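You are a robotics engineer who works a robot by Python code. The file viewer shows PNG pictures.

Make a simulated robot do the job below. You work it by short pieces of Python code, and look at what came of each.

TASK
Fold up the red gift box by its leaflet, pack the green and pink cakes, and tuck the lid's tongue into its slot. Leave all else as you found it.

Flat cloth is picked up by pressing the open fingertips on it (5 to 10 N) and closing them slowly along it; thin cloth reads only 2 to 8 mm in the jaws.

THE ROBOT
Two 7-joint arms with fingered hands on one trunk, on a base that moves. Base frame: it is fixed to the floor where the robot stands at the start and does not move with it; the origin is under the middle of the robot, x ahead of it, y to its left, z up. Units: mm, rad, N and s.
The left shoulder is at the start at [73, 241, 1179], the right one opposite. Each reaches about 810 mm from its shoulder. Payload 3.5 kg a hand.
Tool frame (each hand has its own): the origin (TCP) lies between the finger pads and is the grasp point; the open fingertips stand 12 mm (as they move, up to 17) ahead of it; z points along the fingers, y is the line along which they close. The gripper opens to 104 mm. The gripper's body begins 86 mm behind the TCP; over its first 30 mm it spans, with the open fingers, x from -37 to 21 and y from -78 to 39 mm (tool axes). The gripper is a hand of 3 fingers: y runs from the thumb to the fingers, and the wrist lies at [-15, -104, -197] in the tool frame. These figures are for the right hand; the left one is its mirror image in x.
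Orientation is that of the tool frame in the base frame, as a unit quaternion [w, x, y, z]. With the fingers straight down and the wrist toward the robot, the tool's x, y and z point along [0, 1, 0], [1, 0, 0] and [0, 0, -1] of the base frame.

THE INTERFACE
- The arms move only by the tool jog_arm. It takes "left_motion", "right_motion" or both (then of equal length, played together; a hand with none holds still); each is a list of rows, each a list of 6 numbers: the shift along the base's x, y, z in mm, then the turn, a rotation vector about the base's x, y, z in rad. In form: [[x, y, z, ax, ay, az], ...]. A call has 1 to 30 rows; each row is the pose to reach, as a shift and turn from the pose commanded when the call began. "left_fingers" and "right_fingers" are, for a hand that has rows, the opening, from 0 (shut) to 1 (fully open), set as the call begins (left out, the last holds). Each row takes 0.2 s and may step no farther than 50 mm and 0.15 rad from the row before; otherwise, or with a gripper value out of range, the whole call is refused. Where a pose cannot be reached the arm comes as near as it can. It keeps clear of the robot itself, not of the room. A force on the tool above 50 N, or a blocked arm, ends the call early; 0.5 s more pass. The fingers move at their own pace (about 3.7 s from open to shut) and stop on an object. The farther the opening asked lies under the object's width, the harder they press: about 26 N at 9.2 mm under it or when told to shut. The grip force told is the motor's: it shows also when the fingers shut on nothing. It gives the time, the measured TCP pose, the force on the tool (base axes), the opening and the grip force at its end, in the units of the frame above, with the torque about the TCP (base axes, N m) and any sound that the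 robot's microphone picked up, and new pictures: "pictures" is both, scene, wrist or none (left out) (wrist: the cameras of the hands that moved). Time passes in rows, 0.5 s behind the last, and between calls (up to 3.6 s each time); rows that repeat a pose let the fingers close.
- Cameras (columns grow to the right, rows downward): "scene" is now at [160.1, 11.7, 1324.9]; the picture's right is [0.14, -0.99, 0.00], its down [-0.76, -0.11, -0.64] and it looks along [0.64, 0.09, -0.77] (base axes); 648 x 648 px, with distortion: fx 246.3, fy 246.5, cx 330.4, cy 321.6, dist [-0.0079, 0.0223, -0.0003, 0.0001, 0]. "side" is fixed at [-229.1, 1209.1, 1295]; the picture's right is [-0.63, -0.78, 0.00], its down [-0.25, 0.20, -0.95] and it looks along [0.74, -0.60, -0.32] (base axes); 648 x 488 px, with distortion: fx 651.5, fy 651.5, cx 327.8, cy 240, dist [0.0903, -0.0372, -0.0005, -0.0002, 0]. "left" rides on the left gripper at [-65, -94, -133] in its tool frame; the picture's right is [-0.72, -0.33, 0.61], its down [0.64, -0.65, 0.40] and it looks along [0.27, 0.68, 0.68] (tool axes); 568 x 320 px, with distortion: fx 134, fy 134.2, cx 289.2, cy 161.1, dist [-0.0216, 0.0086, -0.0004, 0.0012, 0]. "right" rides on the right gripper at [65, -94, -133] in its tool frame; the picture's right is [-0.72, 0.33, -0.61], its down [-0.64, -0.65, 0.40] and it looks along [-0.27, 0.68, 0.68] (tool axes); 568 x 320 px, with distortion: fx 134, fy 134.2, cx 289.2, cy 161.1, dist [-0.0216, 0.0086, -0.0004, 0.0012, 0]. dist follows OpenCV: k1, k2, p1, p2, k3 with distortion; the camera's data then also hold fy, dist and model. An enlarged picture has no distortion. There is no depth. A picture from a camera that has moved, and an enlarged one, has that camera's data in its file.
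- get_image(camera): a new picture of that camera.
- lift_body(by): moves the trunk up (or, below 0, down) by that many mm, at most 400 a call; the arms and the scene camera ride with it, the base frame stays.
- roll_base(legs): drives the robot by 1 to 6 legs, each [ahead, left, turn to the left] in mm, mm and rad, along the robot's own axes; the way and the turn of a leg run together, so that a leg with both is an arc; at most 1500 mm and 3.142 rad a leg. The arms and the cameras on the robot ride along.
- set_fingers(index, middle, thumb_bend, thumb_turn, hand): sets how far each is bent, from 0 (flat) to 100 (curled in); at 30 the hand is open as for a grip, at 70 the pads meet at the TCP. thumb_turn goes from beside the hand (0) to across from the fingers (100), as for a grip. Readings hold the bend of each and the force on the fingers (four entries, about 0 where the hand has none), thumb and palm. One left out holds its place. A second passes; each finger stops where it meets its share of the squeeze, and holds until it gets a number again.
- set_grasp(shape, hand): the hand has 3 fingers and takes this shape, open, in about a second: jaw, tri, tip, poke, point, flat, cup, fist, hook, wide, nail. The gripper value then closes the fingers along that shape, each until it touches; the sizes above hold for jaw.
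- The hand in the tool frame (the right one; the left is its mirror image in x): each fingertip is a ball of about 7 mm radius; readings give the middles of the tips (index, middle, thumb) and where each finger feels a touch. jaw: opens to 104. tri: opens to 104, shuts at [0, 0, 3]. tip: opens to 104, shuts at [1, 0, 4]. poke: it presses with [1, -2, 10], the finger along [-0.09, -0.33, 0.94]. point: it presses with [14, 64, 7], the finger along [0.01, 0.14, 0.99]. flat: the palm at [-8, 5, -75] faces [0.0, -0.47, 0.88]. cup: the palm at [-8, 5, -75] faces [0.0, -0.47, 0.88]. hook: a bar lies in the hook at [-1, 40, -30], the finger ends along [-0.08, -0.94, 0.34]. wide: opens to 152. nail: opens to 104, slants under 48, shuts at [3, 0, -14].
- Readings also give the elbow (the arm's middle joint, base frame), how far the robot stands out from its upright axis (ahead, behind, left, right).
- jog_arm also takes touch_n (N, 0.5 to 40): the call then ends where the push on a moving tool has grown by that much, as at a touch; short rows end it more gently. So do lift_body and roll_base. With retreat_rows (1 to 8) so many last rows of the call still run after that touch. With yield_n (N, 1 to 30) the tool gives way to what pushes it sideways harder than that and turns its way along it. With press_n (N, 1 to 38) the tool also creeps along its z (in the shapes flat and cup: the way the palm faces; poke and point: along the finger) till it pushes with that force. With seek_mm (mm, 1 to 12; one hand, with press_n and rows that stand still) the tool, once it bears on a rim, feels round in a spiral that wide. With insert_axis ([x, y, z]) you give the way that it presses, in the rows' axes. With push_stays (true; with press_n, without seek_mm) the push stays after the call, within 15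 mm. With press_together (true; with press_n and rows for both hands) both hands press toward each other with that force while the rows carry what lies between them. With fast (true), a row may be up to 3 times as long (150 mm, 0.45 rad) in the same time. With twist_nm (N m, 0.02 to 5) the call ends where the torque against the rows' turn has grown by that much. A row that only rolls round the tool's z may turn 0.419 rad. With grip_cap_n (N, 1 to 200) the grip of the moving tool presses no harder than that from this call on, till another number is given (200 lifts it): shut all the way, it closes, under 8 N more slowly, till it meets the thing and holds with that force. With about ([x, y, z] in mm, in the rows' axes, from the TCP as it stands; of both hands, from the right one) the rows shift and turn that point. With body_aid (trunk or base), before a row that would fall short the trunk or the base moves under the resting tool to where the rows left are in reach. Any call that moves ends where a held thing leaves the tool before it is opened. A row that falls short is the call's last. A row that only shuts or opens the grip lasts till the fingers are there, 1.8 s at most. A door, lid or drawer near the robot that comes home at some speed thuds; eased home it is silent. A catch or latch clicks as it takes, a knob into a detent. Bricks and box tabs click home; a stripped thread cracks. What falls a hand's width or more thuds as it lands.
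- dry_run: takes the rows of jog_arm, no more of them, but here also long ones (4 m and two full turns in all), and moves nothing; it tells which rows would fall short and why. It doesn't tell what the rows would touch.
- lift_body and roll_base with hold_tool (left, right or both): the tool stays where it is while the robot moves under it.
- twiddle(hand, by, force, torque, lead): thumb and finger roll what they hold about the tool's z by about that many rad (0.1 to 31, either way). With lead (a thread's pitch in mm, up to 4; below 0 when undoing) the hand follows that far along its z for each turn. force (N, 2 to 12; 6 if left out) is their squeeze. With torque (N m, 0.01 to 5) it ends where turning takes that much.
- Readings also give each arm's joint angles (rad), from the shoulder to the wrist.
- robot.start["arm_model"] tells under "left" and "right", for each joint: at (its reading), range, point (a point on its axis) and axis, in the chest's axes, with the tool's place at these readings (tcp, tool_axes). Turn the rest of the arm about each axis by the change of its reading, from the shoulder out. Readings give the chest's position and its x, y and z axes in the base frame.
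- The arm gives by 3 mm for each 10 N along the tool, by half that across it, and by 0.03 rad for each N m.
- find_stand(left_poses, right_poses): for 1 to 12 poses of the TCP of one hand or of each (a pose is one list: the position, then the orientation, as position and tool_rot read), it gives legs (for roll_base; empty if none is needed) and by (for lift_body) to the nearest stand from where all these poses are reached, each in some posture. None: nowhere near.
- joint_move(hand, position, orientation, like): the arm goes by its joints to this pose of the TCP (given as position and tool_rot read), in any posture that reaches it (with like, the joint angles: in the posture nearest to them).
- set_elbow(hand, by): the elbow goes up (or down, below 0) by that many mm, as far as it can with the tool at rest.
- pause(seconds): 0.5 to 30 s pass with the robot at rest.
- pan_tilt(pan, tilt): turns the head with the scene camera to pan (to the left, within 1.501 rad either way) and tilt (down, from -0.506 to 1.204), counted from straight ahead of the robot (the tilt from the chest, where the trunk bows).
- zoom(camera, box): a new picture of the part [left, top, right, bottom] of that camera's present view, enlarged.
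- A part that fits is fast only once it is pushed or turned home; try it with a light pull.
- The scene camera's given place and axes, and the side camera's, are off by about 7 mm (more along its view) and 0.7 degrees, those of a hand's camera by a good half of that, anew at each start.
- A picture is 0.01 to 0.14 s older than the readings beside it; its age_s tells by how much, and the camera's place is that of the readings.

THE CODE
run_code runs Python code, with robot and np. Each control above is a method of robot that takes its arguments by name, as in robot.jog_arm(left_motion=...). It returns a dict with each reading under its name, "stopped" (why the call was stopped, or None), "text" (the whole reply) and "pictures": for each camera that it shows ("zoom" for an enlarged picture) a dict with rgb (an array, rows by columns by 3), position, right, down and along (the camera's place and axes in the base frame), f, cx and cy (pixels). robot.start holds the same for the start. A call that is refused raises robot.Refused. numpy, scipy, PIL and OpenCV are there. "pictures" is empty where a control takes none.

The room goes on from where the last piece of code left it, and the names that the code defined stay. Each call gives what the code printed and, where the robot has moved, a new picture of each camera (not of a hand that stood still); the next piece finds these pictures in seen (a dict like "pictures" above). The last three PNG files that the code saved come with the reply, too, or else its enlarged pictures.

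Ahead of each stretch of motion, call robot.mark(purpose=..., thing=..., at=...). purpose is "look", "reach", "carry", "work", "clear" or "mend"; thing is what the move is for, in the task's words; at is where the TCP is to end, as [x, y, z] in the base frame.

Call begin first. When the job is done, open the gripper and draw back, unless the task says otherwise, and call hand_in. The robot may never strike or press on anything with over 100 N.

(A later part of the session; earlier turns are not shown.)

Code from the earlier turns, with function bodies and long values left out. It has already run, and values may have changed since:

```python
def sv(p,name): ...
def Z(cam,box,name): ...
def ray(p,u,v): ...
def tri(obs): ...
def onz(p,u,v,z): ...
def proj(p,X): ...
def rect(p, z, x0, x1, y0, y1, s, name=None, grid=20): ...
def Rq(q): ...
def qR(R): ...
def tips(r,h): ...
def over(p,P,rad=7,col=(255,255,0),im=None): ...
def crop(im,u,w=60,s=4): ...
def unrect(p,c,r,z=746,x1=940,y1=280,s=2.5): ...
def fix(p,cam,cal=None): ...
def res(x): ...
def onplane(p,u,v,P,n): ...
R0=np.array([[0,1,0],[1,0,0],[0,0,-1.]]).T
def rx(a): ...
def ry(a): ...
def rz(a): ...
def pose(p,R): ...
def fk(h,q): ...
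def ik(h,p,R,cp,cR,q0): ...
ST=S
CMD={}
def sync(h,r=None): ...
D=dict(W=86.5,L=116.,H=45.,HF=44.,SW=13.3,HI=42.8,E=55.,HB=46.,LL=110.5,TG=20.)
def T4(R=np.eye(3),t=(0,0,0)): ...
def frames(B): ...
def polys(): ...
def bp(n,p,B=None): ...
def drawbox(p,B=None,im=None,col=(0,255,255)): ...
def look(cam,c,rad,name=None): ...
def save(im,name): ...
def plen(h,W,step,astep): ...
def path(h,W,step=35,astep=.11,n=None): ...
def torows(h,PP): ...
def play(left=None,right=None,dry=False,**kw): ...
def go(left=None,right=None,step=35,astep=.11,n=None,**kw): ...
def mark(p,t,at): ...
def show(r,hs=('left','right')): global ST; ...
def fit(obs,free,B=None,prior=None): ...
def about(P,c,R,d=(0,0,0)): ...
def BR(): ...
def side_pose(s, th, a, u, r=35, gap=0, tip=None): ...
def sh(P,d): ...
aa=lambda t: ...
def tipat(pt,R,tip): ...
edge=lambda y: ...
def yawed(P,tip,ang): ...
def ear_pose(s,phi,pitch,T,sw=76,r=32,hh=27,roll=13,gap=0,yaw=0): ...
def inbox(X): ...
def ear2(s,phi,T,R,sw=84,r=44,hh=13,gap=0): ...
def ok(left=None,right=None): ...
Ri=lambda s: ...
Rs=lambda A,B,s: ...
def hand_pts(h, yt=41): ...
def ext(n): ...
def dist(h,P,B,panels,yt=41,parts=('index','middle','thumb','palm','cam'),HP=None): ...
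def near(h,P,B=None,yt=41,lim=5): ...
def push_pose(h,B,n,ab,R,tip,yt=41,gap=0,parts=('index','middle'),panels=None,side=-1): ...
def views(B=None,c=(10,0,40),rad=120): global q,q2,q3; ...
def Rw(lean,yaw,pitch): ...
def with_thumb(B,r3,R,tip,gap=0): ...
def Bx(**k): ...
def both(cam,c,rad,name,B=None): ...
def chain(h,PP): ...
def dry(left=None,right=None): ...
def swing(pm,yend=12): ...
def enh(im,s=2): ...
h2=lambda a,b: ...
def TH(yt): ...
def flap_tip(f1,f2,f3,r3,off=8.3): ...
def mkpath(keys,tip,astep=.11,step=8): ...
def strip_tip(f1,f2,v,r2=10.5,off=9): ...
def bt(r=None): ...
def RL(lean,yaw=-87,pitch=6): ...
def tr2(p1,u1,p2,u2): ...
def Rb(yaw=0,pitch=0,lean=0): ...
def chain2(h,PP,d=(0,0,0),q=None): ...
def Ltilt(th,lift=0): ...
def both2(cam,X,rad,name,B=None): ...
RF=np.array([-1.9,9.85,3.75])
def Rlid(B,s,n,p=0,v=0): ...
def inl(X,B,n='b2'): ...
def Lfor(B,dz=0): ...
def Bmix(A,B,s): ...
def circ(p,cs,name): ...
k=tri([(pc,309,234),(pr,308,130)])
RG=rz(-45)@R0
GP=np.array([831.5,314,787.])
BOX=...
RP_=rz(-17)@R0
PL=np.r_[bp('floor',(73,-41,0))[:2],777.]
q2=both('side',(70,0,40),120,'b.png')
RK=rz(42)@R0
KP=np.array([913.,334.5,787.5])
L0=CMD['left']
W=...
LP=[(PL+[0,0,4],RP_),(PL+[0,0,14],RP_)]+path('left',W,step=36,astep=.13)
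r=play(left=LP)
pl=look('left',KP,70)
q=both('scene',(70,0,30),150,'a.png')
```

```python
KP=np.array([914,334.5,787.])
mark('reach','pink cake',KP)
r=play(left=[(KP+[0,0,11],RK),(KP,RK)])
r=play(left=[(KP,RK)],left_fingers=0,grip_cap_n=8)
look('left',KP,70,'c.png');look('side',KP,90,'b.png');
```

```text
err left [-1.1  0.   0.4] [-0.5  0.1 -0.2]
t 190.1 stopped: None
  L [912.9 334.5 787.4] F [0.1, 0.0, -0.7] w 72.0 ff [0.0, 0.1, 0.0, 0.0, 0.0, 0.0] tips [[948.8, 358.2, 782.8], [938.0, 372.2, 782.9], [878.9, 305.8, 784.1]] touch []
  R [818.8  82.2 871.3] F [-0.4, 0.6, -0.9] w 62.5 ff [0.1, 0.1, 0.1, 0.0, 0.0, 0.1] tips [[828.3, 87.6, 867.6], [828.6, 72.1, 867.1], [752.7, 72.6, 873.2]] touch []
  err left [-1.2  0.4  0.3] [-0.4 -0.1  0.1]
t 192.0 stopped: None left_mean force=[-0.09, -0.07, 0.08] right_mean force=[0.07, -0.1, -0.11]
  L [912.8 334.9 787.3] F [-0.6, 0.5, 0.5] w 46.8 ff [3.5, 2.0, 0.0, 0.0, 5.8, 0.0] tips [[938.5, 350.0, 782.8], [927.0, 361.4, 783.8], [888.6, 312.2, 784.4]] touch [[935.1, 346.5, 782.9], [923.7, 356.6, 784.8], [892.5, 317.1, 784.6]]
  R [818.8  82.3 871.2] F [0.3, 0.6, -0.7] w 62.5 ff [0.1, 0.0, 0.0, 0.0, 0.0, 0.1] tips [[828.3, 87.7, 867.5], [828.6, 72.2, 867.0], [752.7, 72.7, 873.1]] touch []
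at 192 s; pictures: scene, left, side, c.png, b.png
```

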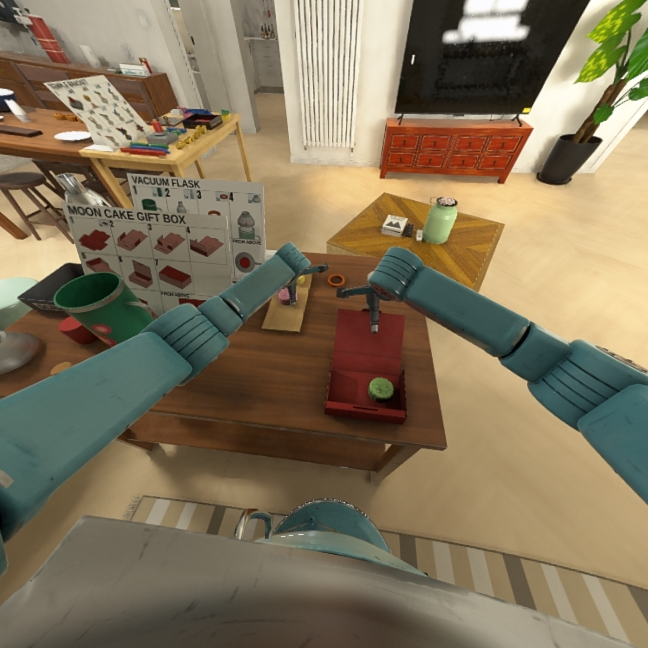

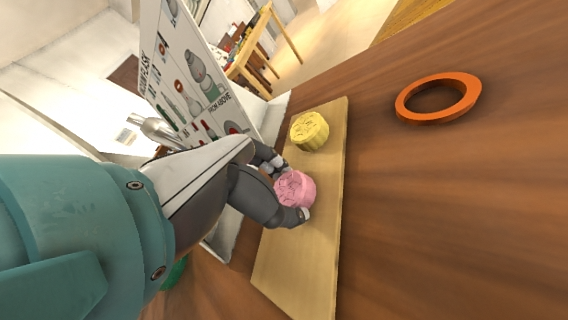

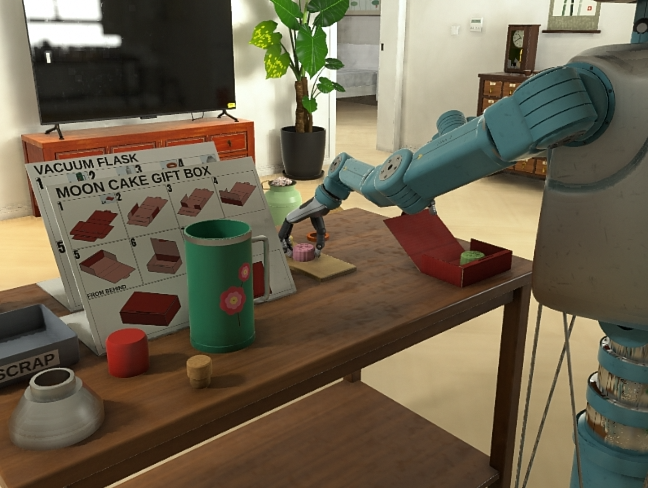

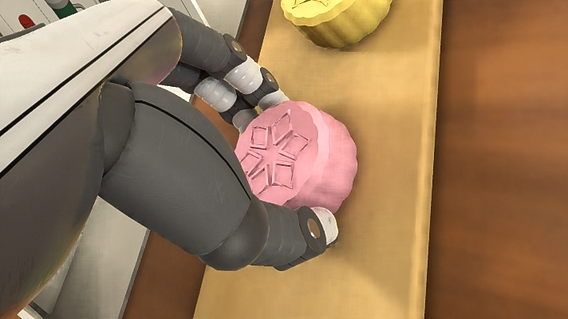

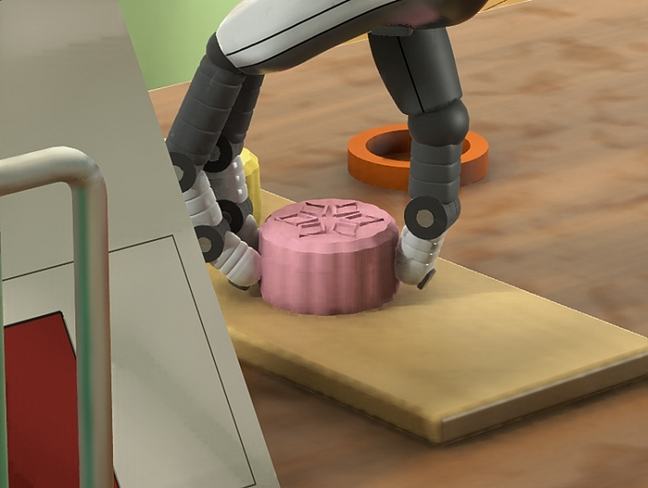

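```python
RQ=rz(-8)@R0
PK=np.r_[bp('floor',(70,39,0))[:2],778.]
W=[(KP+[-3,0,32],RK),(np.array([850,322,836.]),rz(14)@R0),(np.array([770,285,838.]),rz(-10)@R0),(np.array([685,210,838.]),rz(-12)@R0),(PK+[2,20,56],RQ),(PK+[0,0,36],RQ)]
LP=[(KP+[0,0,10],RK)]+path('left',W,step=34,astep=.13)+[(PK+[0,0,18],RQ),(PK+[0,0,7],RQ),(PK+[0,0,2],RQ),(PK+[0,0,-.5],RQ)]
assert ok(LP)
for P in LP[-11:]: print(P[0].round(0),near('left',P,BOX,33,6))
mark('carry','pink cake',PK)
r=play(left=LP,grip_cap_n=5)
q=both('scene',(70,0,30),150,'a.png');q2=both('side',(70,0,40),120,'b.png');look('left',PK,80,'c.png');
```

```text
[751. 273. 838.] {}
[724. 252. 838.] {}
[699. 228. 838.] {}
[680. 203. 838.] {}
[665. 172. 837.] {}
[655. 141. 834.] {}
[652. 118. 814.] {}
[652. 118. 796.] {}
[652. 118. 785.] {}
[652. 118. 780.] {'index-floor': 5.3, 'middle-floor': 5.7}
[652. 118. 778.] {'index-floor': 2.8, 'index-table': 4.0, 'middle-floor': 3.2, 'middle-table': 4.4, 'thumb-floor': 3.6, 'thumb-table': 4.8}
  err left [ 0.   1.1 -0.6] [-0.1  0.1 -0.2]
t 196.3 stopped: None
  L [652.3 118.9 776.9] F [0.8, -0.1, -1.0] w 42.4 ff [2.5, 1.8, 0.1, 0.1, 4.3, 0.0] tips [[679.3, 109.1, 772.7], [679.3, 125.7, 773.1], [622.3, 122.4, 774.0]] touch [[673.2, 110.7, 772.2], [674.6, 125.2, 773.1], [628.3, 123.0, 773.2]]
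  R [818.8  82.3 871.2] F [-0.1, -1.2, 0.8] w 62.5 ff [0.1, 0.0, 0.0, 0.0, 0.1, 0.1] tips [[828.3, 87.7, 867.5], [828.6, 72.2, 867.0], [752.7, 72.7, 873.1]] touch []
at 196 s; pictures: scene, left, side, a.png, b.png, c.png
```

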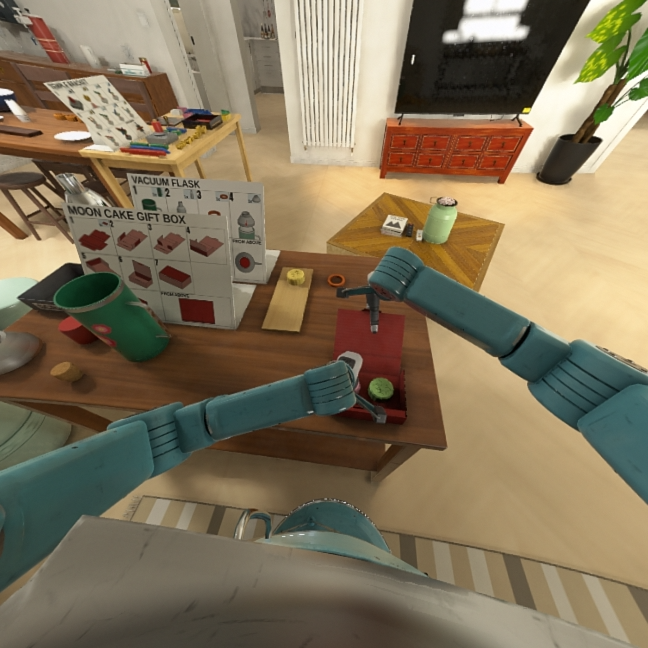

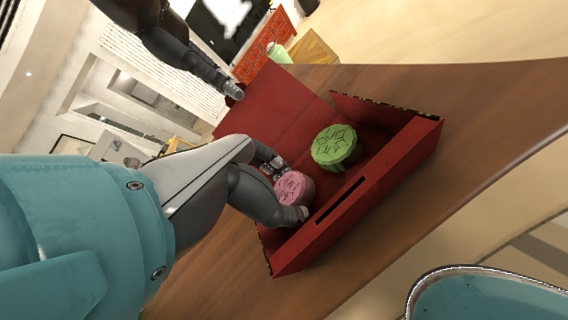

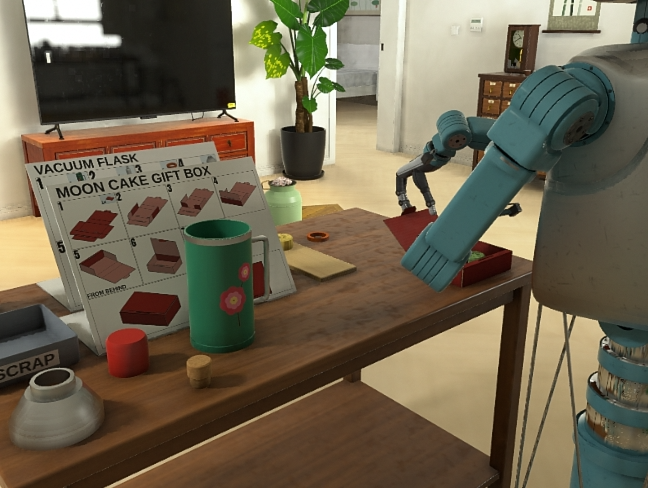

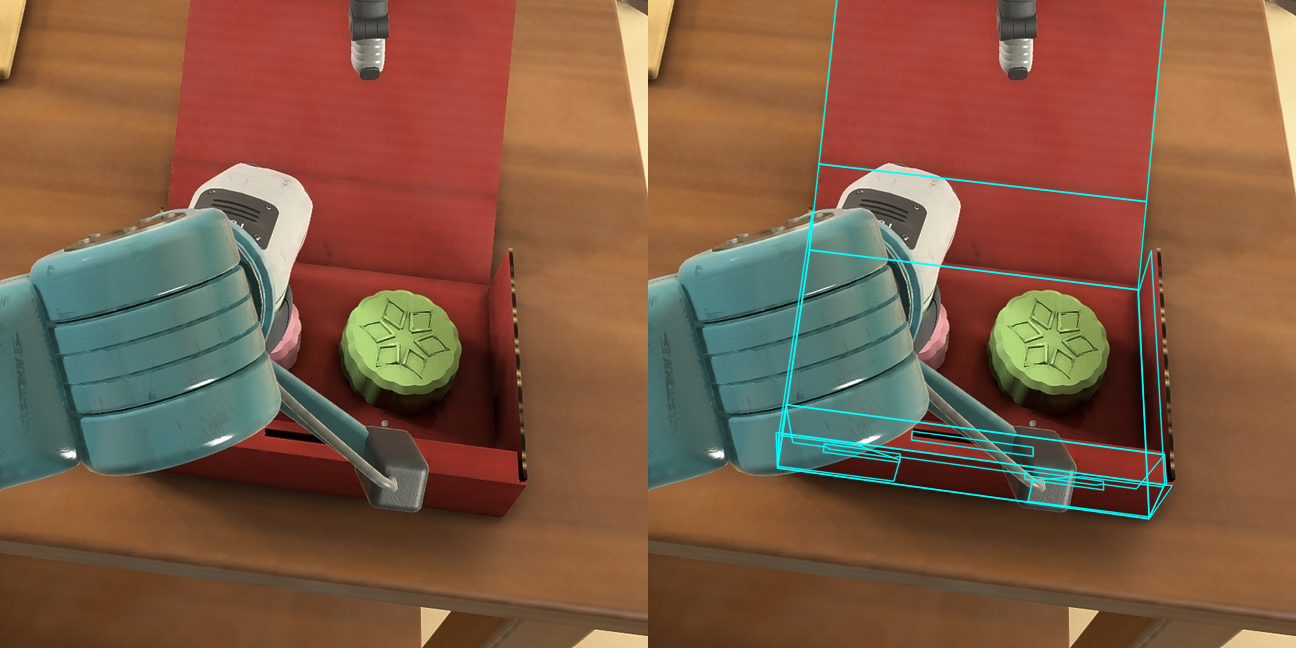

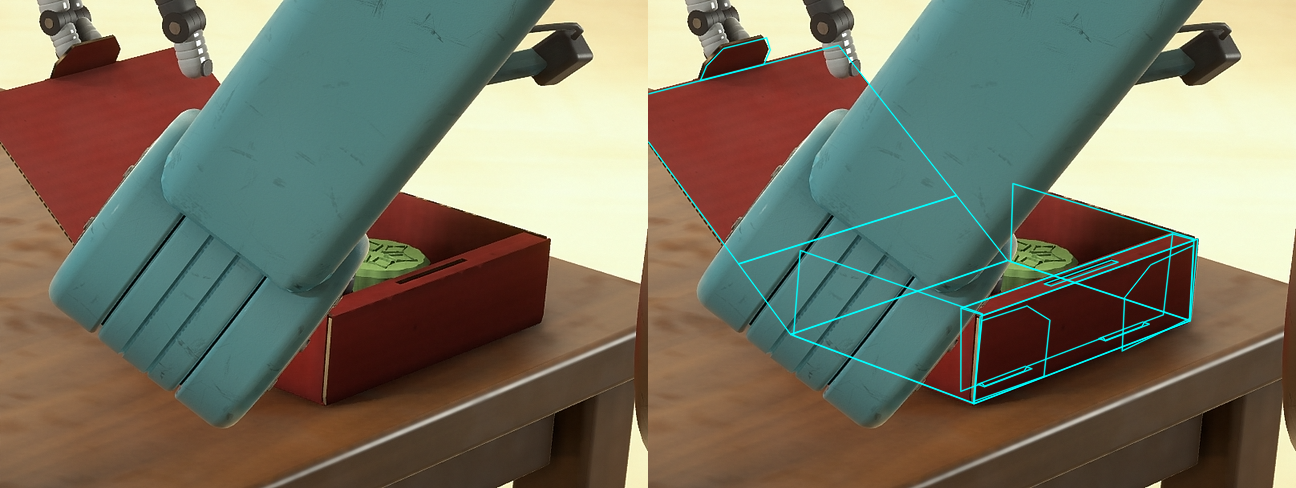

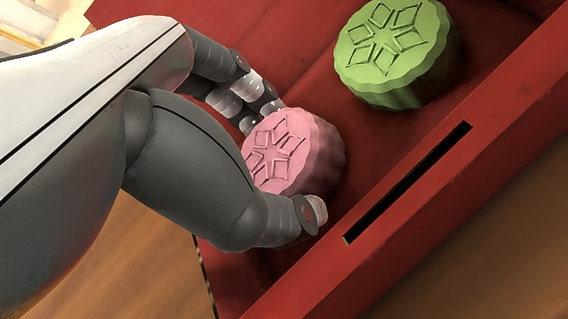

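```python
RS=BR()@ry(-10)@rz(-70)@ry(-25)@R0
LS=push_pose('left',BOX,'f1',(-22,52),RS,(0,0,4),yt=7,gap=0,parts=('index','middle','thumb'),panels=['f1','f2'])
print(inbox(LS[0]).round(1),near('left',LS,BOX,7,12))
L0=(PK+[0,0,-1.5],RQ)
W=[(PK+[0,0,42],RQ),(PK+[-25,8,72],Rs(RQ,RS,.25)),(LS[0]+[-12,12,70],Rs(RQ,RS,.75)),(LS[0]+[-16,6,30],RS),(LS[0]+[-7,0,4],RS)]
LP=[(PK+[0,0,3],RQ),(PK+[0,0,14],RQ)]+path('left',W,step=30,astep=.11)+[LS]
assert ok(LP)
for i,P in enumerate(LP): print(i,P[0].round(0),near('left',P,BOX,np.interp(i,[4,16],[44,7]),6))
chain2('left',LP[3::3]+[LS]);
```

```text
[-24.8  53.6  25.8] {'middle-eL': 1.1, 'middle-f1': 0.0, 'middle-f2': 1.2, 'thumb-table': 10.9}
0 [652. 118. 781.] {'index-b1': 5.5, 'middle-b1': 4.1, 'thumb-f2': 4.6, 'thumb-f3': 2.2}
1 [652. 118. 792.] {'thumb-f2': 3.8, 'thumb-f3': 1.8}
2 [652. 118. 809.] {'thumb-f2': 2.5, 'thumb-f3': 1.5}
3 [651. 118. 828.] {}
4 [643. 121. 841.] {}
5 [631. 125. 849.] {}
6 [619. 128. 851.] {}
7 [603. 132. 853.] {}
8 [585. 135. 855.] {}
9 [567. 139. 856.] {}
10 [553. 142. 857.] {}
11 [546. 143. 857.] {}
12 [543. 142. 852.] {}
13 [542. 140. 837.] {}
14 [541. 137. 817.] {}
15 [550. 131. 791.] {}
16 [557. 131. 787.] {'middle-eL': 1.1, 'middle-f1': 0.0, 'middle-f2': 1.2}
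[ 0.69  0.27 -1.11  2.05  0.07 -1.65  0.99] 0.0 0.36 [467. 407. 931.] [ 547.  154. 1022.]
[ 0.67  0.47 -1.16  2.29  0.09 -1.45  0.88] 0.0 0.22 [452. 464. 941.] [ 506.  204. 1029.]
[ 0.59  0.71 -1.26  2.47  0.01 -1.14  0.77] 0.0 0.04 [416. 526. 960.] [ 459.  255. 1013.]
[ 0.6   0.9  -1.34  2.46 -0.02 -0.73  0.64] 0.0 0.05 [400. 568. 993.] [453. 294. 989.]
[ 0.61  0.87 -1.42  2.18 -0.09 -0.33  0.55] 0.0 0.33 [402. 562. 987.] [478. 302. 915.]
[ 0.63  0.86 -1.43  2.15 -0.08 -0.31  0.55] 0.0 0.36 [406. 560. 986.] [485. 302. 911.]
at 196 s; pictures: scene, side
```

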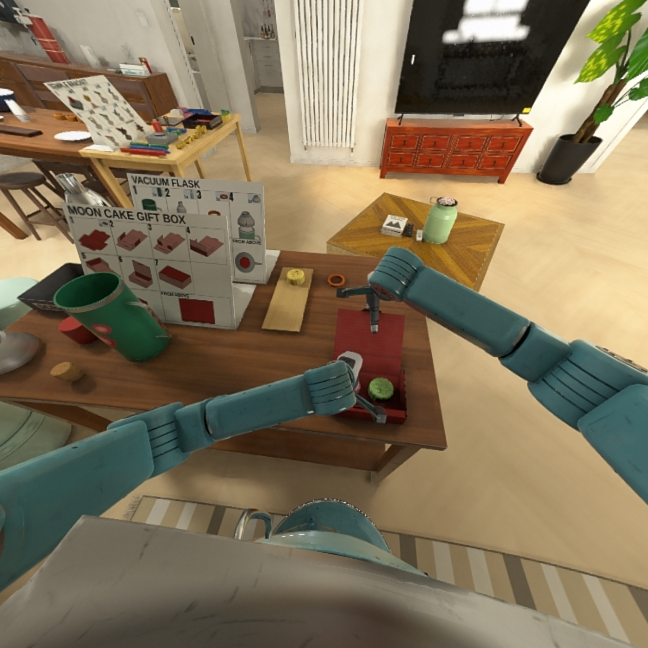

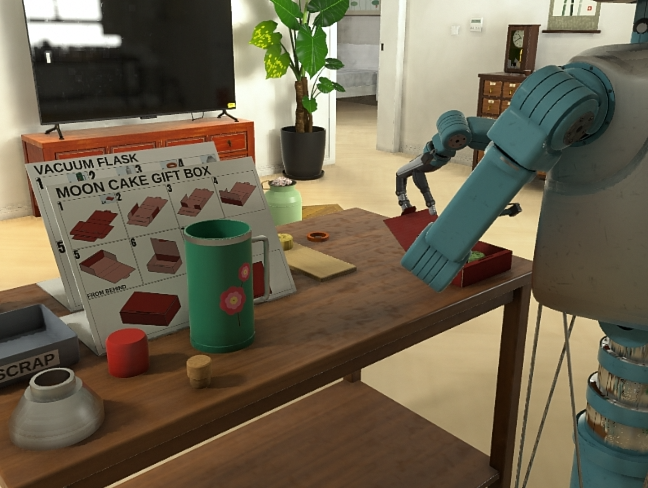

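```python
RS=BR()@ry(-9)@rz(-90)@ry(-3)@R0
LS=push_pose('left',BOX,'f1',(-23,66),RS,(11,40,4),yt=40,gap=0,parts=('index','middle','thumb'),panels=['f1','f2'])
print(inbox(LS[0]).round(1),near('left',LS,BOX,40,12))
W=[(PK+[0,0,42],RQ),(PK+[-20,18,66],Rs(RQ,RS,.25)),(LS[0]+[8,0,56],Rs(RQ,RS,.8)),(LS[0]+[-10,0,32],RS),(LS[0]+[-7,0,6],RS)]
LP=[(PK+[0,0,3],RQ),(PK+[0,0,14],RQ)]+path('left',W,step=30,astep=.13)+[LS]
assert ok(LP)
bad={i:near('left',P,BOX,40,3) for i,P in enumerate(LP[:-1])};bad={i:v for i,v in bad.items() if v};print(bad);assert not bad
mark('clear','pink cake',PK+[0,0,50])
r=play(left=[(PK+[0,0,-1.5],RQ)]*2,left_fingers=.62)
mark('reach','front wall of the red gift box (to steady it)',LS[0])
r=play(left=LP);bt()
q=both('scene',(110,0,50),170,'a.png');q2=both('side',(100,0,50),140,'b.png');q3=both2('right',bp('b3',(0,0,0)),70,'c.png')
```

```text
[-21.8 106.2  23.3] {'middle-eL': 0.4, 'middle-f1': -0.0, 'middle-f2': 1.3, 'thumb-table': 9.7}
{}
  err left [-0.4 -0.3  1.1] [-0.2  0.1 -0.2]
t 197.2 stopped: None
  L [651.9 117.5 777.6] F [-0.2, 0.1, 0.2] w 51.2 ff [0.0, 0.0, 0.0, 0.1, 0.1, 0.0] tips [[684.1, 106.3, 773.5], [685.1, 123.8, 773.0], [616.5, 121.8, 774.9]] touch []
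  R [818.8  82.2 871.2] F [-0.1, 0.5, 0.0] w 62.5 ff [0.1, 0.0, 0.0, 0.0, 0.1, 0.0] tips [[828.3, 87.6, 867.5], [828.6, 72.1, 867.0], [752.7, 72.6, 873.1]] touch []
  err left [ 0.7  0.1 -0.8] [0.2 0.1 0.1]
t 201.2 stopped: None
  L [560.1 183.6 783.7] F [0.9, 0.2, -0.6] w 63.7 ff [0.0, 0.0, 0.0, 0.0, 0.1, 0.0] tips [[554.9, 144.5, 782.0], [572.5, 144.9, 783.6], [559.7, 223.9, 778.7]] touch []
  R [818.8  82.3 871.2] F [0.0, -0.1, -0.3] w 62.5 ff [0.0, 0.0, 0.1, 0.1, 0.0, 0.0] tips [[828.3, 87.7, 867.5], [828.6, 72.2, 867.0], [752.7, 72.7, 873.1]] touch []
right [[245.5, 6.0, 106.3], [245.6, -9.6, 105.8], [169.7, -7.8, 111.9]] touch [] Fbox [-0.  -0.1 -0.3]
left [[-26.9, 67.3, 20.8], [-9.3, 67.4, 22.4], [-20.9, 146.6, 17.5]] touch [] Fbox [ 0.9  0.2 -0.6]
at 201 s; pictures: scene, left, side, a.png, b.png, c.png
```

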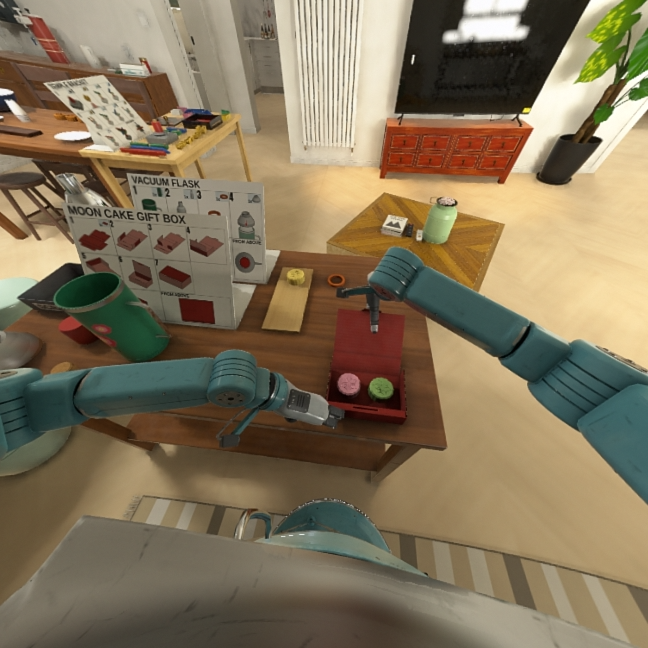

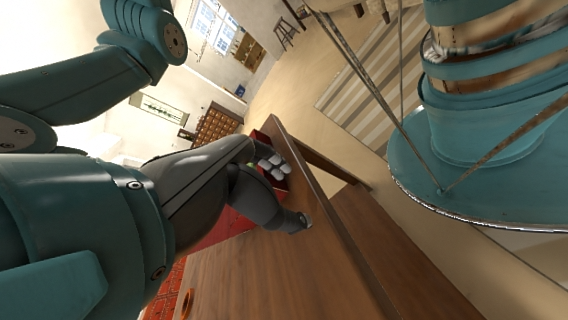

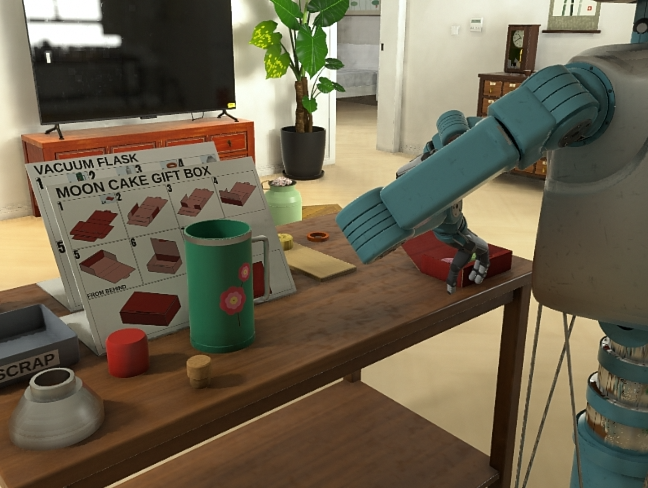

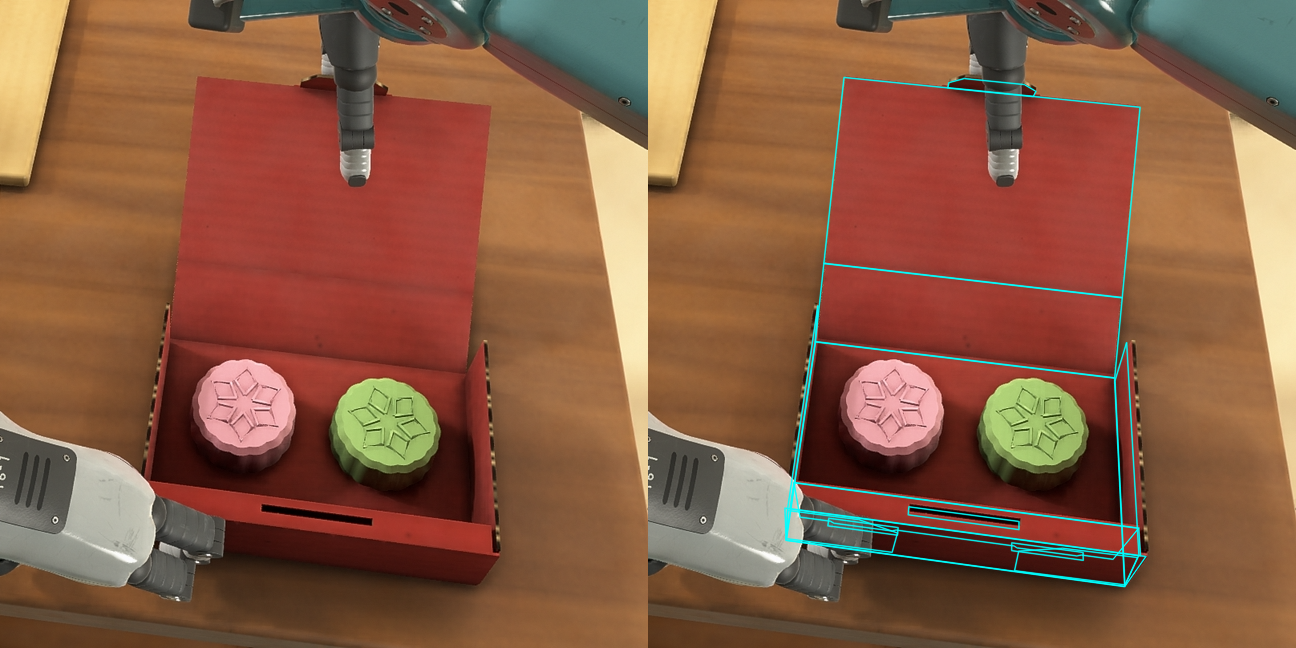

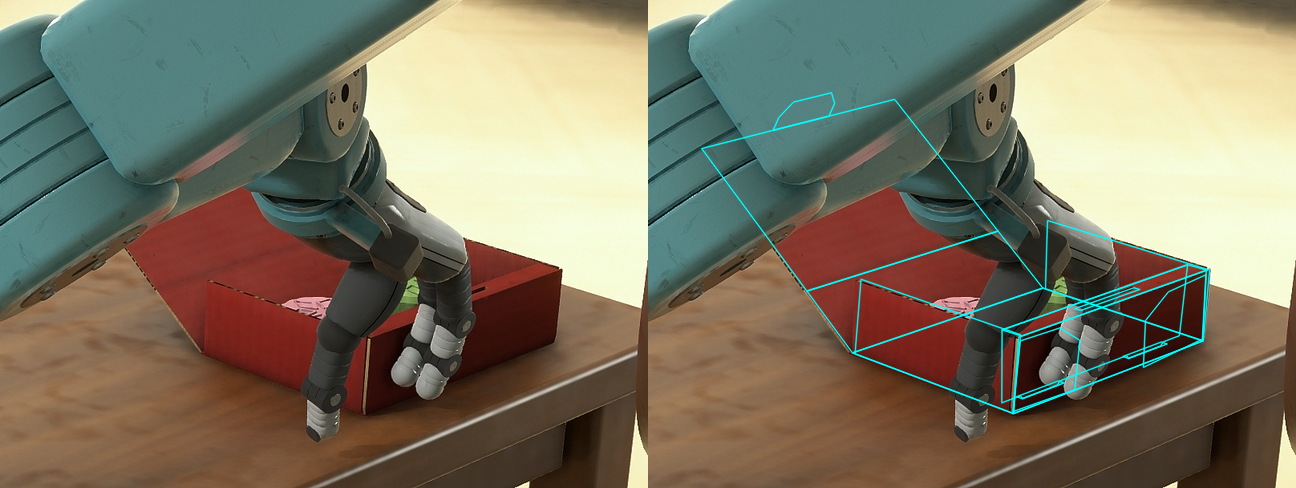

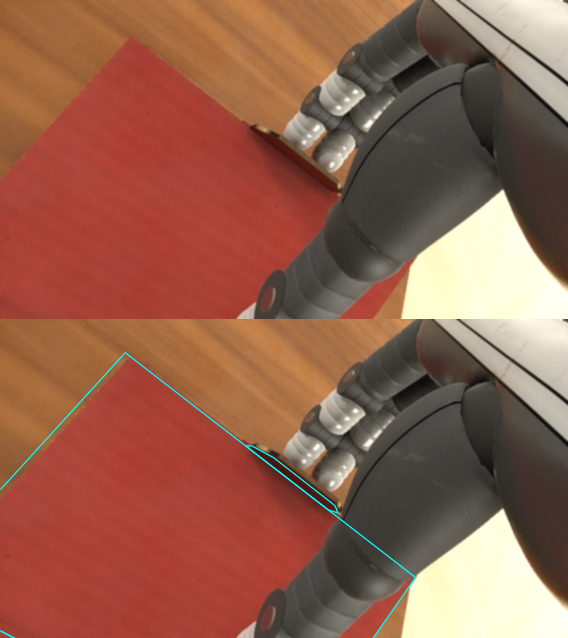

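```python
BOX=fit([(q,'b2',(110.5,86.5,.8),(198,76)),(q,'b2',(110.5,-86.5,.8),(491,106)),(q,'f1',(-44,-86.5,-.8),(500,555)),(q,'f1',(0,-86.5,-.8),(479,585)),(q,'f2',(-4.8,26.7,-.8),(261,512)),(q,'f2',(-4.8,-26.7,-.8),(371,525)),
(q2,'f1',(-44,86.5,0),(369,338)),(q2,'f1',(0,86.5,0),(364,413)),(q2,'f1',(0,-86.5,-.8),(555,341)),(q2,'f1',(-44,-86.5,-.8),(562,270)),(q2,'floor',(116,86.5,0),(202,352)),
(q3,'b2',(110.5,86.5,.8),(129,37)),(q3,'b3',(.8,25,.8),(250,127)),(q3,'b3',(20,17,.8),(276,141)),(q3,'b3',(20,-17,.8),(336,189))],['x','y','yaw','b1','b3'])
print([inl(t,BOX) for t in tips(ST,'right')])
def Rl2(B,s,n,p=0,v=0,yaw=0):
    R=rz(B['yaw']+yaw)@ry(-p)@R0
    return (bp('b2',(D['LL']+s,v,n),B)-R@RF,R)
RP=[Rl2(BOX,12,-4),Rl2(BOX,5,-9),Rl2(BOX,-4,-8)]
for a,s,n,yw,v in((42,-8,-7,0,0),(52,-12,-7,0,0),(63,-16,-7,0,0),(75,-19,-6.7,0,0),(87,-21,-6.5,2,0),(99,-22,-6.7,6,1),(110,-23,-7.2,10,2),(121,-25,-7.7,14,4),(132,-28,-8.3,18,6),(143,-32,-9,22,8),(152,-36,-9.5,25,9),(158,-39,-9.7,25,9),(162,-41,-9.8,25,9)):
    b2=np.interp(a,[38,103,180],[0,13,90]);RP.append(Rl2(Bx(b1=a-b2,b2=b2),s,n,0,v,yw))
print(ok(right=RP),inbox(RP[-1][0]+RP[-1][1]@RF))
chain2('right',RP[2::3]+RP[-1:])
def hh(PL,PR,yl=40):
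    A=np.vstack(list(hand_pts('left',yl).values()));H=hand_pts('right',10);H['thumb']=hand_pts('right',59)['thumb']+[-5,-7,-3,0];B=np.vstack(list(H.values()))
    XA=A[:,:3]@PL[1].T+PL[0];XB=B[:,:3]@PR[1].T+PR[0]
    return round(float((np.linalg.norm(XA[:,None]-XB[None],axis=2)-A[:,3:]-B[:,3]).min()),1)
print([hh(CMD['left'],P) for P in RP],[near('left',CMD['left'],Bx(b1=90,b2=b),40,15) for b in(50,70,90)])
```

```text
{'x': 584.1, 'y': 77.0, 'yaw': 0.8, 'b1': 36.0, 'b3': 79.7} res [-0.1 -0.3  1.6 -0.1 -0.6  0.5 -0.7  0.5  0.2 -0.3  0.5  0.7  0.1 -1.3
 -0.  -0.5  0.1 -0.6 -0.2 -0.9  0.8 -0.4  0.2 -1.5 -1.   0.2 -0.5 -0.2
 -0.3 -0.4]
[array([ 9.9,  7.3, 10.6]), array([ 9.6, -8.3, 10.1]), array([-48.2,  -6.7,  59.6])]
True [52.92993866  9.         76.79703497]
[ 1.17  0.22 -1.23  1.44  0.44 -1.37  1.11] 0.0 0.62 [ 565. -171. 1031.] [ 714.   66. 1045.]
[ 1.17  0.29 -1.22  1.74  0.45 -1.59  1.2 ] 0.0 0.42 [ 561. -192. 1031.] [ 660.   65. 1082.]
[ 1.16  0.38 -1.3   2.07  0.49 -1.71  1.3 ] 0.0 0.29 [ 554. -218. 1033.] [ 583.   53. 1097.]
[ 1.11  0.46 -1.37  2.21  0.46 -1.61  1.22] 0.0 0.3 [ 539. -240. 1023.] [ 547.   35. 1075.]
[ 1.07  0.51 -1.44  2.2   0.41 -1.46  1.14] 0.0 0.31 [ 527. -253. 1014.] [ 540.   25. 1044.]
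[ 1.06  0.51 -1.45  2.2   0.4  -1.45  1.14] 0.0 0.32 [ 525. -253. 1012.] [ 540.   25. 1039.]
[173.6, 167.8, 159.2, 154.0, 145.3, 130.6, 113.9, 99.6, 88.5, 82.4, 76.9, 72.0, 66.6, 59.1, 56.4, 55.4] [{'index-table': 12.1, 'middle-sL': 13.8, 'middle-eL': 1.7, 'middle-f1': 1.3, 'middle-f2': 2.5, 'thumb-table': 9.7}, {'index-table': 12.1, 'middle-sL': 13.8, 'middle-eL': 1.7, 'middle-f1': 1.3, 'middle-f2': 2.5, 'thumb-table': 9.7}, {'index-table': 12.1, 'middle-sL': 13.8, 'middle-eL': 1.7, 'middle-f1': 1.3, 'middle-f2': 2.5, 'middle-b2': 7.5, 'thumb-table': 9.7}]
at 201 s; pictures: scene, side
```

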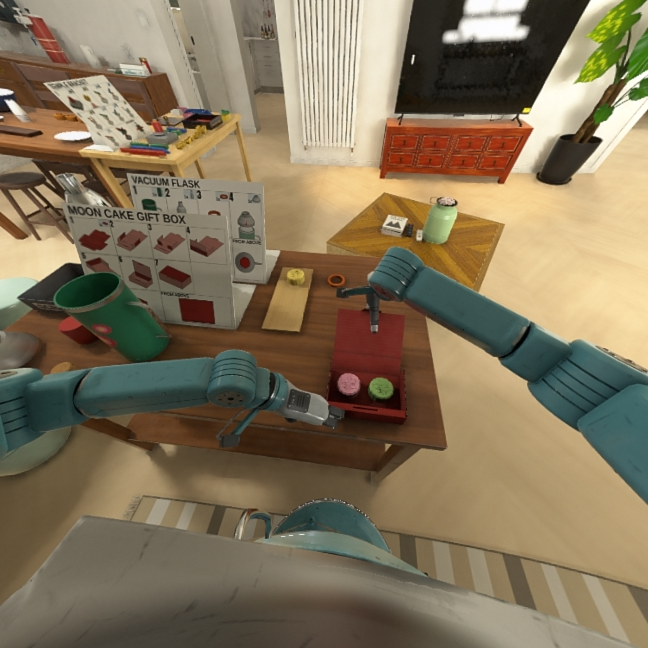

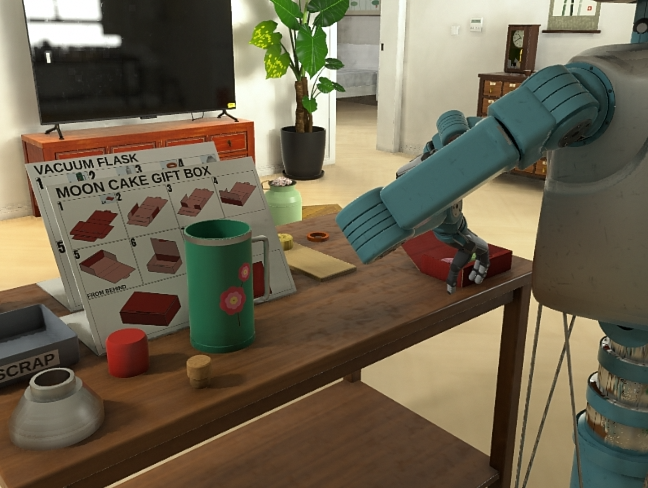

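```python
mark('work','lid of the red gift box',RP[-1][0])
r=play(right=RP);bt()
BOX.update(b1=90,b2=72)
q=both('scene',(40,0,40),130,'a.png');q2=both('side',(55,0,45),110,'b.png');q3=both('right',(10,0,55),60,'c.png')
```

```text
err right [1.4 0.9 1.2] [ 0.1 -0.2  0.2]
t 204.9 stopped: None
  L [560.  184.1 784.9] F [-0.1, 0.0, 0.8] w 64.5 ff [0.0, 0.5, 0.1, 0.1, 0.1, 0.0] tips [[554.8, 145.0, 783.2], [572.4, 145.4, 784.8], [559.6, 224.4, 779.9]] touch [None, [577.6, 145.7, 784.2], None]
  R [628.6  85.1 842.9] F [0.6, -0.5, 0.7] w 62.3 ff [0.9, 0.0, 0.0, 0.1, 0.0, 0.0] tips [[633.5, 96.8, 838.7], [641.8, 80.1, 838.7], [572.9, 48.3, 844.5]] touch [[631.1, 100.4, 830.4], None, None]
right [[49.7, 19.1, 77.5], [57.8, 2.3, 77.5], [-11.6, -28.6, 83.3]] touch [[47.3, 22.7, 69.2], None, None] Fbox [ 0.6 -0.5  0.7]
left [[-28.3, 68.4, 22.0], [-10.7, 68.5, 23.6], [-22.4, 147.7, 18.7]] touch [None, [-5.5, 68.8, 23.0], None] Fbox [-0.1  0.   0.8]
at 205 s; pictures: scene, right, side, a.png, b.png, c.png
```

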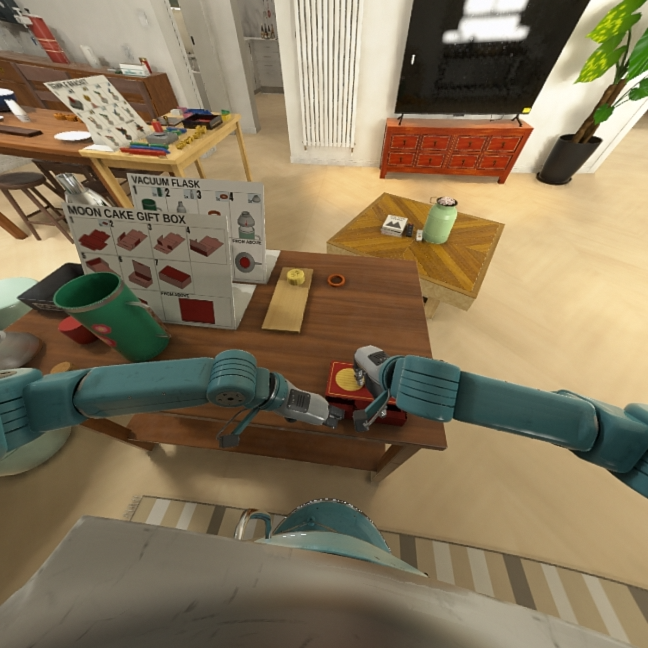

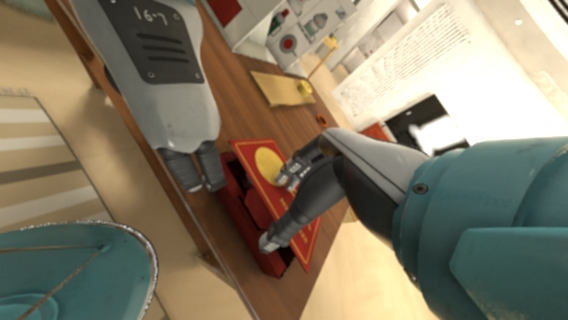

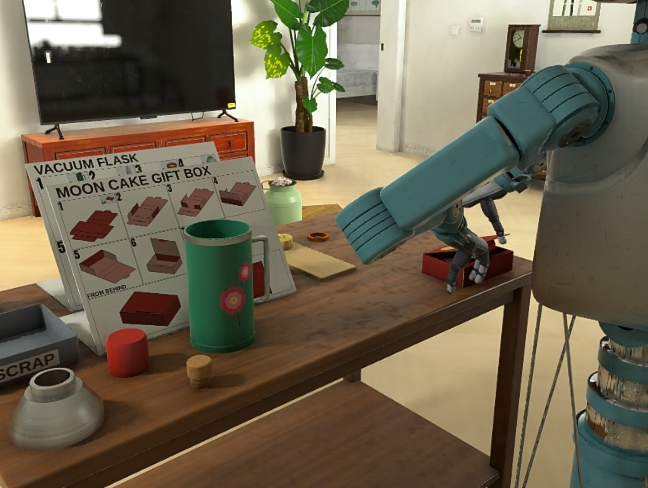

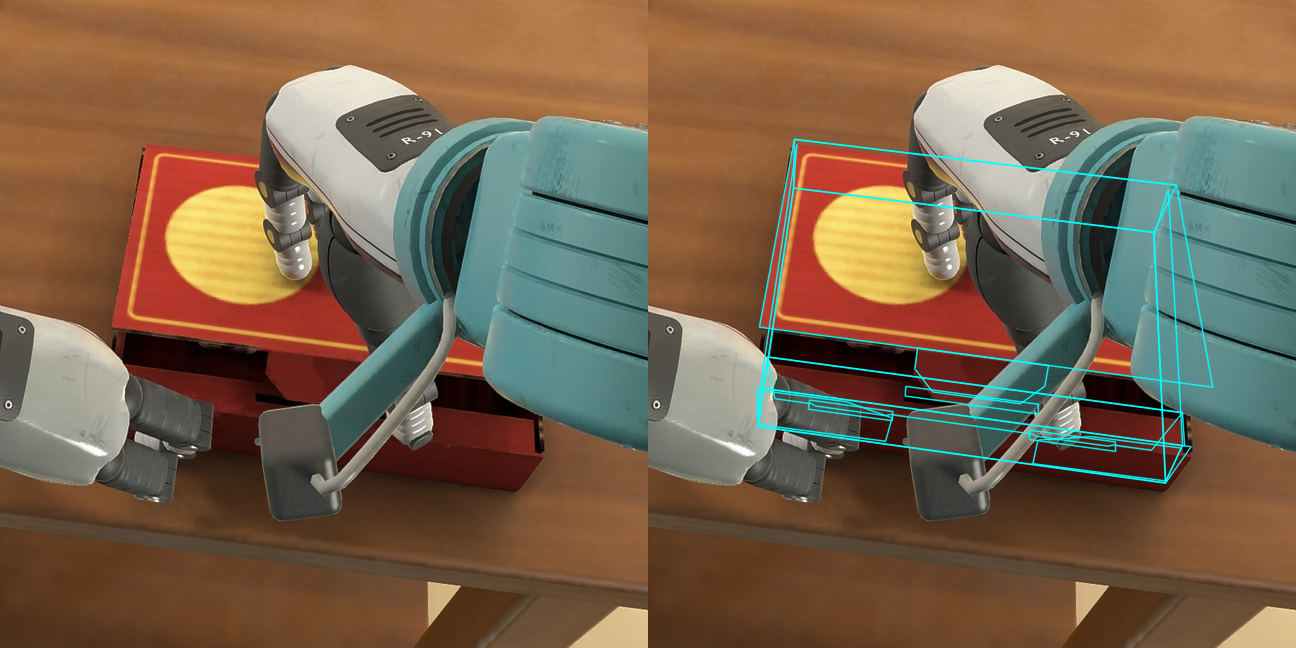

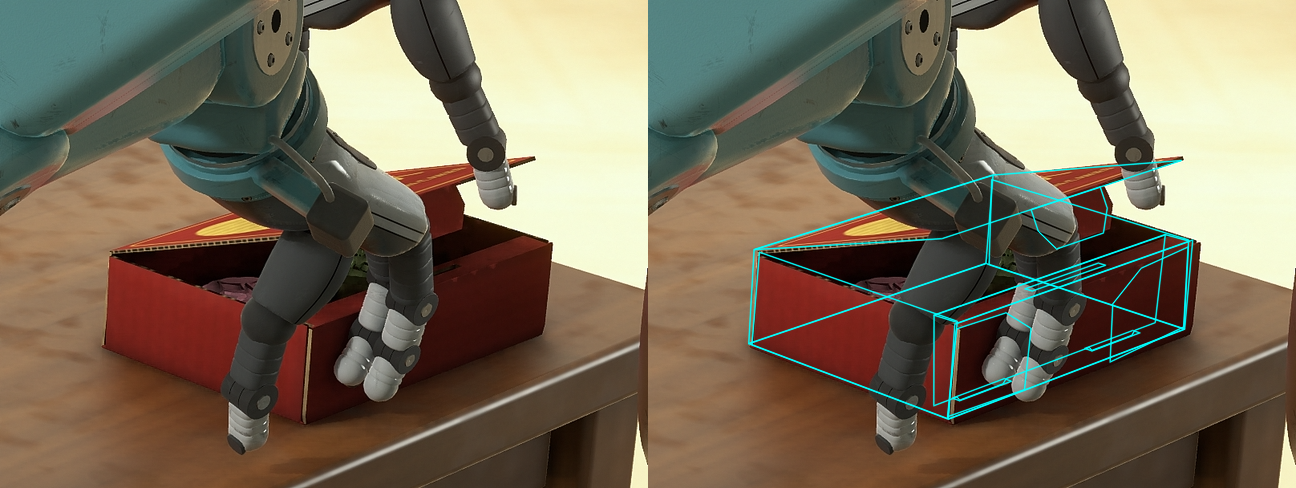

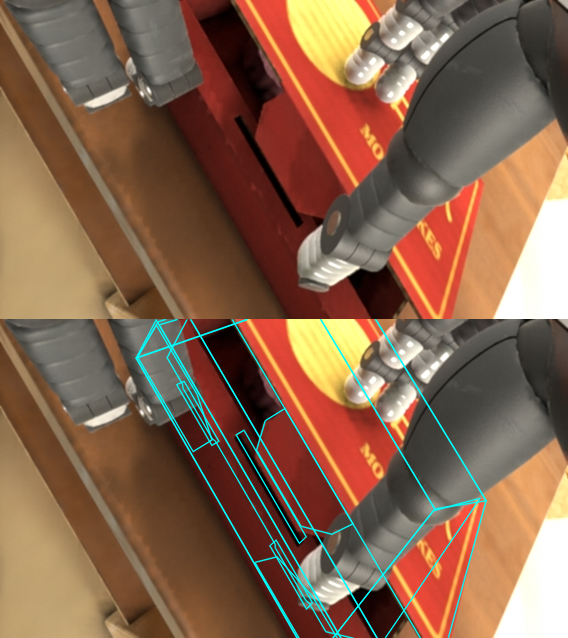

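```python
OB=[(q,'b2',(110.5,86.5,-.8),(112,327)),(q,'b2',(0,86.5,-.8),(146,145)),(q,'f1',(-44,-86.5,-.8),(545,455)),(q,'f1',(0,-86.5,-.8),(519,491)),(q,'f2',(-8.8,26.7,-.8),(257,393)),(q,'b3',(20,17,-.8),(283,392)),
(q2,'f1',(-44,86.5,0),(309,327)),(q2,'f1',(0,86.5,0),(304,422)),(q2,'f1',(0,-86.5,-.8),(544,332)),(q2,'f1',(-44,-86.5,-.8),(553,243)),(q2,'floor',(116,86.5,0),(104,347)),(q2,'b2',(0,86.5,0),(111,252)),(q2,'b2',(110.5,-86.5,0),(535,159)),(q2,'b3',(20,-17,-.8),(463,230)),
(q3,'f2',(-4.8,26.7,-.8),(235,119)),(q3,'f2',(-4.8,-26.7,-.8),(299,227)),(q3,'b3',(20,17,-.8),(255,133)),(q3,'b3',(20,-17,-.8),(300,212)),(q3,'b2',(0,-86.5,-.8),(483,184))]
BOX=fit(OB,['x','y','yaw','b1','b2','b3'])
print('tip',inbox(bp('b3',(20,0,0))).round(1),'crease',inbox(bp('b3',(0,0,0))).round(1),'slot',inbox(bp('f2',(-4.8,0,-.8))).round(1),inbox(bp('f2',(-8.8,0,-.8))).round(1))
print([inl(t,BOX) for t in tips(ST,'right')])
def bothE(cam,c,rad,name):
    p=look(cam,bp('floor',c),rad);e=dict(p,rgb=(255*(p['rgb']/255.)**.6).astype(np.uint8))
    save((np.hstack if cam in('scene','side') else np.vstack)([e['rgb'],drawbox(e,None)]),name);return p
q=bothE('scene',(7,15,55),45,'a.png');q2=bothE('side',(7,-25,55),40,'b.png');q3=bothE('right',(7,0,55),42,'c.png')
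```

```text
{'x': 581.6, 'y': 76.7, 'yaw': 0.8, 'b1': 90.5, 'b2': 70.3, 'b3': 82.9} res [-0.4  0.5 -0.  -1.  -0.5 -0.1 -0.3 -0.1  0.3 -0.8  0.8  1.2  0.9 -0.9
  0.3 -0.8 -0.7 -0.7 -1.1 -0.8  0.3 -1.2 -0.1 -0.7  1.2 -1.1 -1.4 -0.4
 -1.4 -0.3 -1.4  0.6 -0.5  0.1 -0.4 -0.4  1.3  0.2]
tip [ 2.4  0.  64.3] crease [11.2  0.  82.3] slot [ 5.4  0.  44.6] [ 9.4  0.  44.5]
[array([-40.2,  19.4,  -9. ]), array([-47.9,   2.6, -11.6]), array([ 19.5, -28.3,   5.7])]
at 205 s; pictures: a.png, b.png, c.png
```

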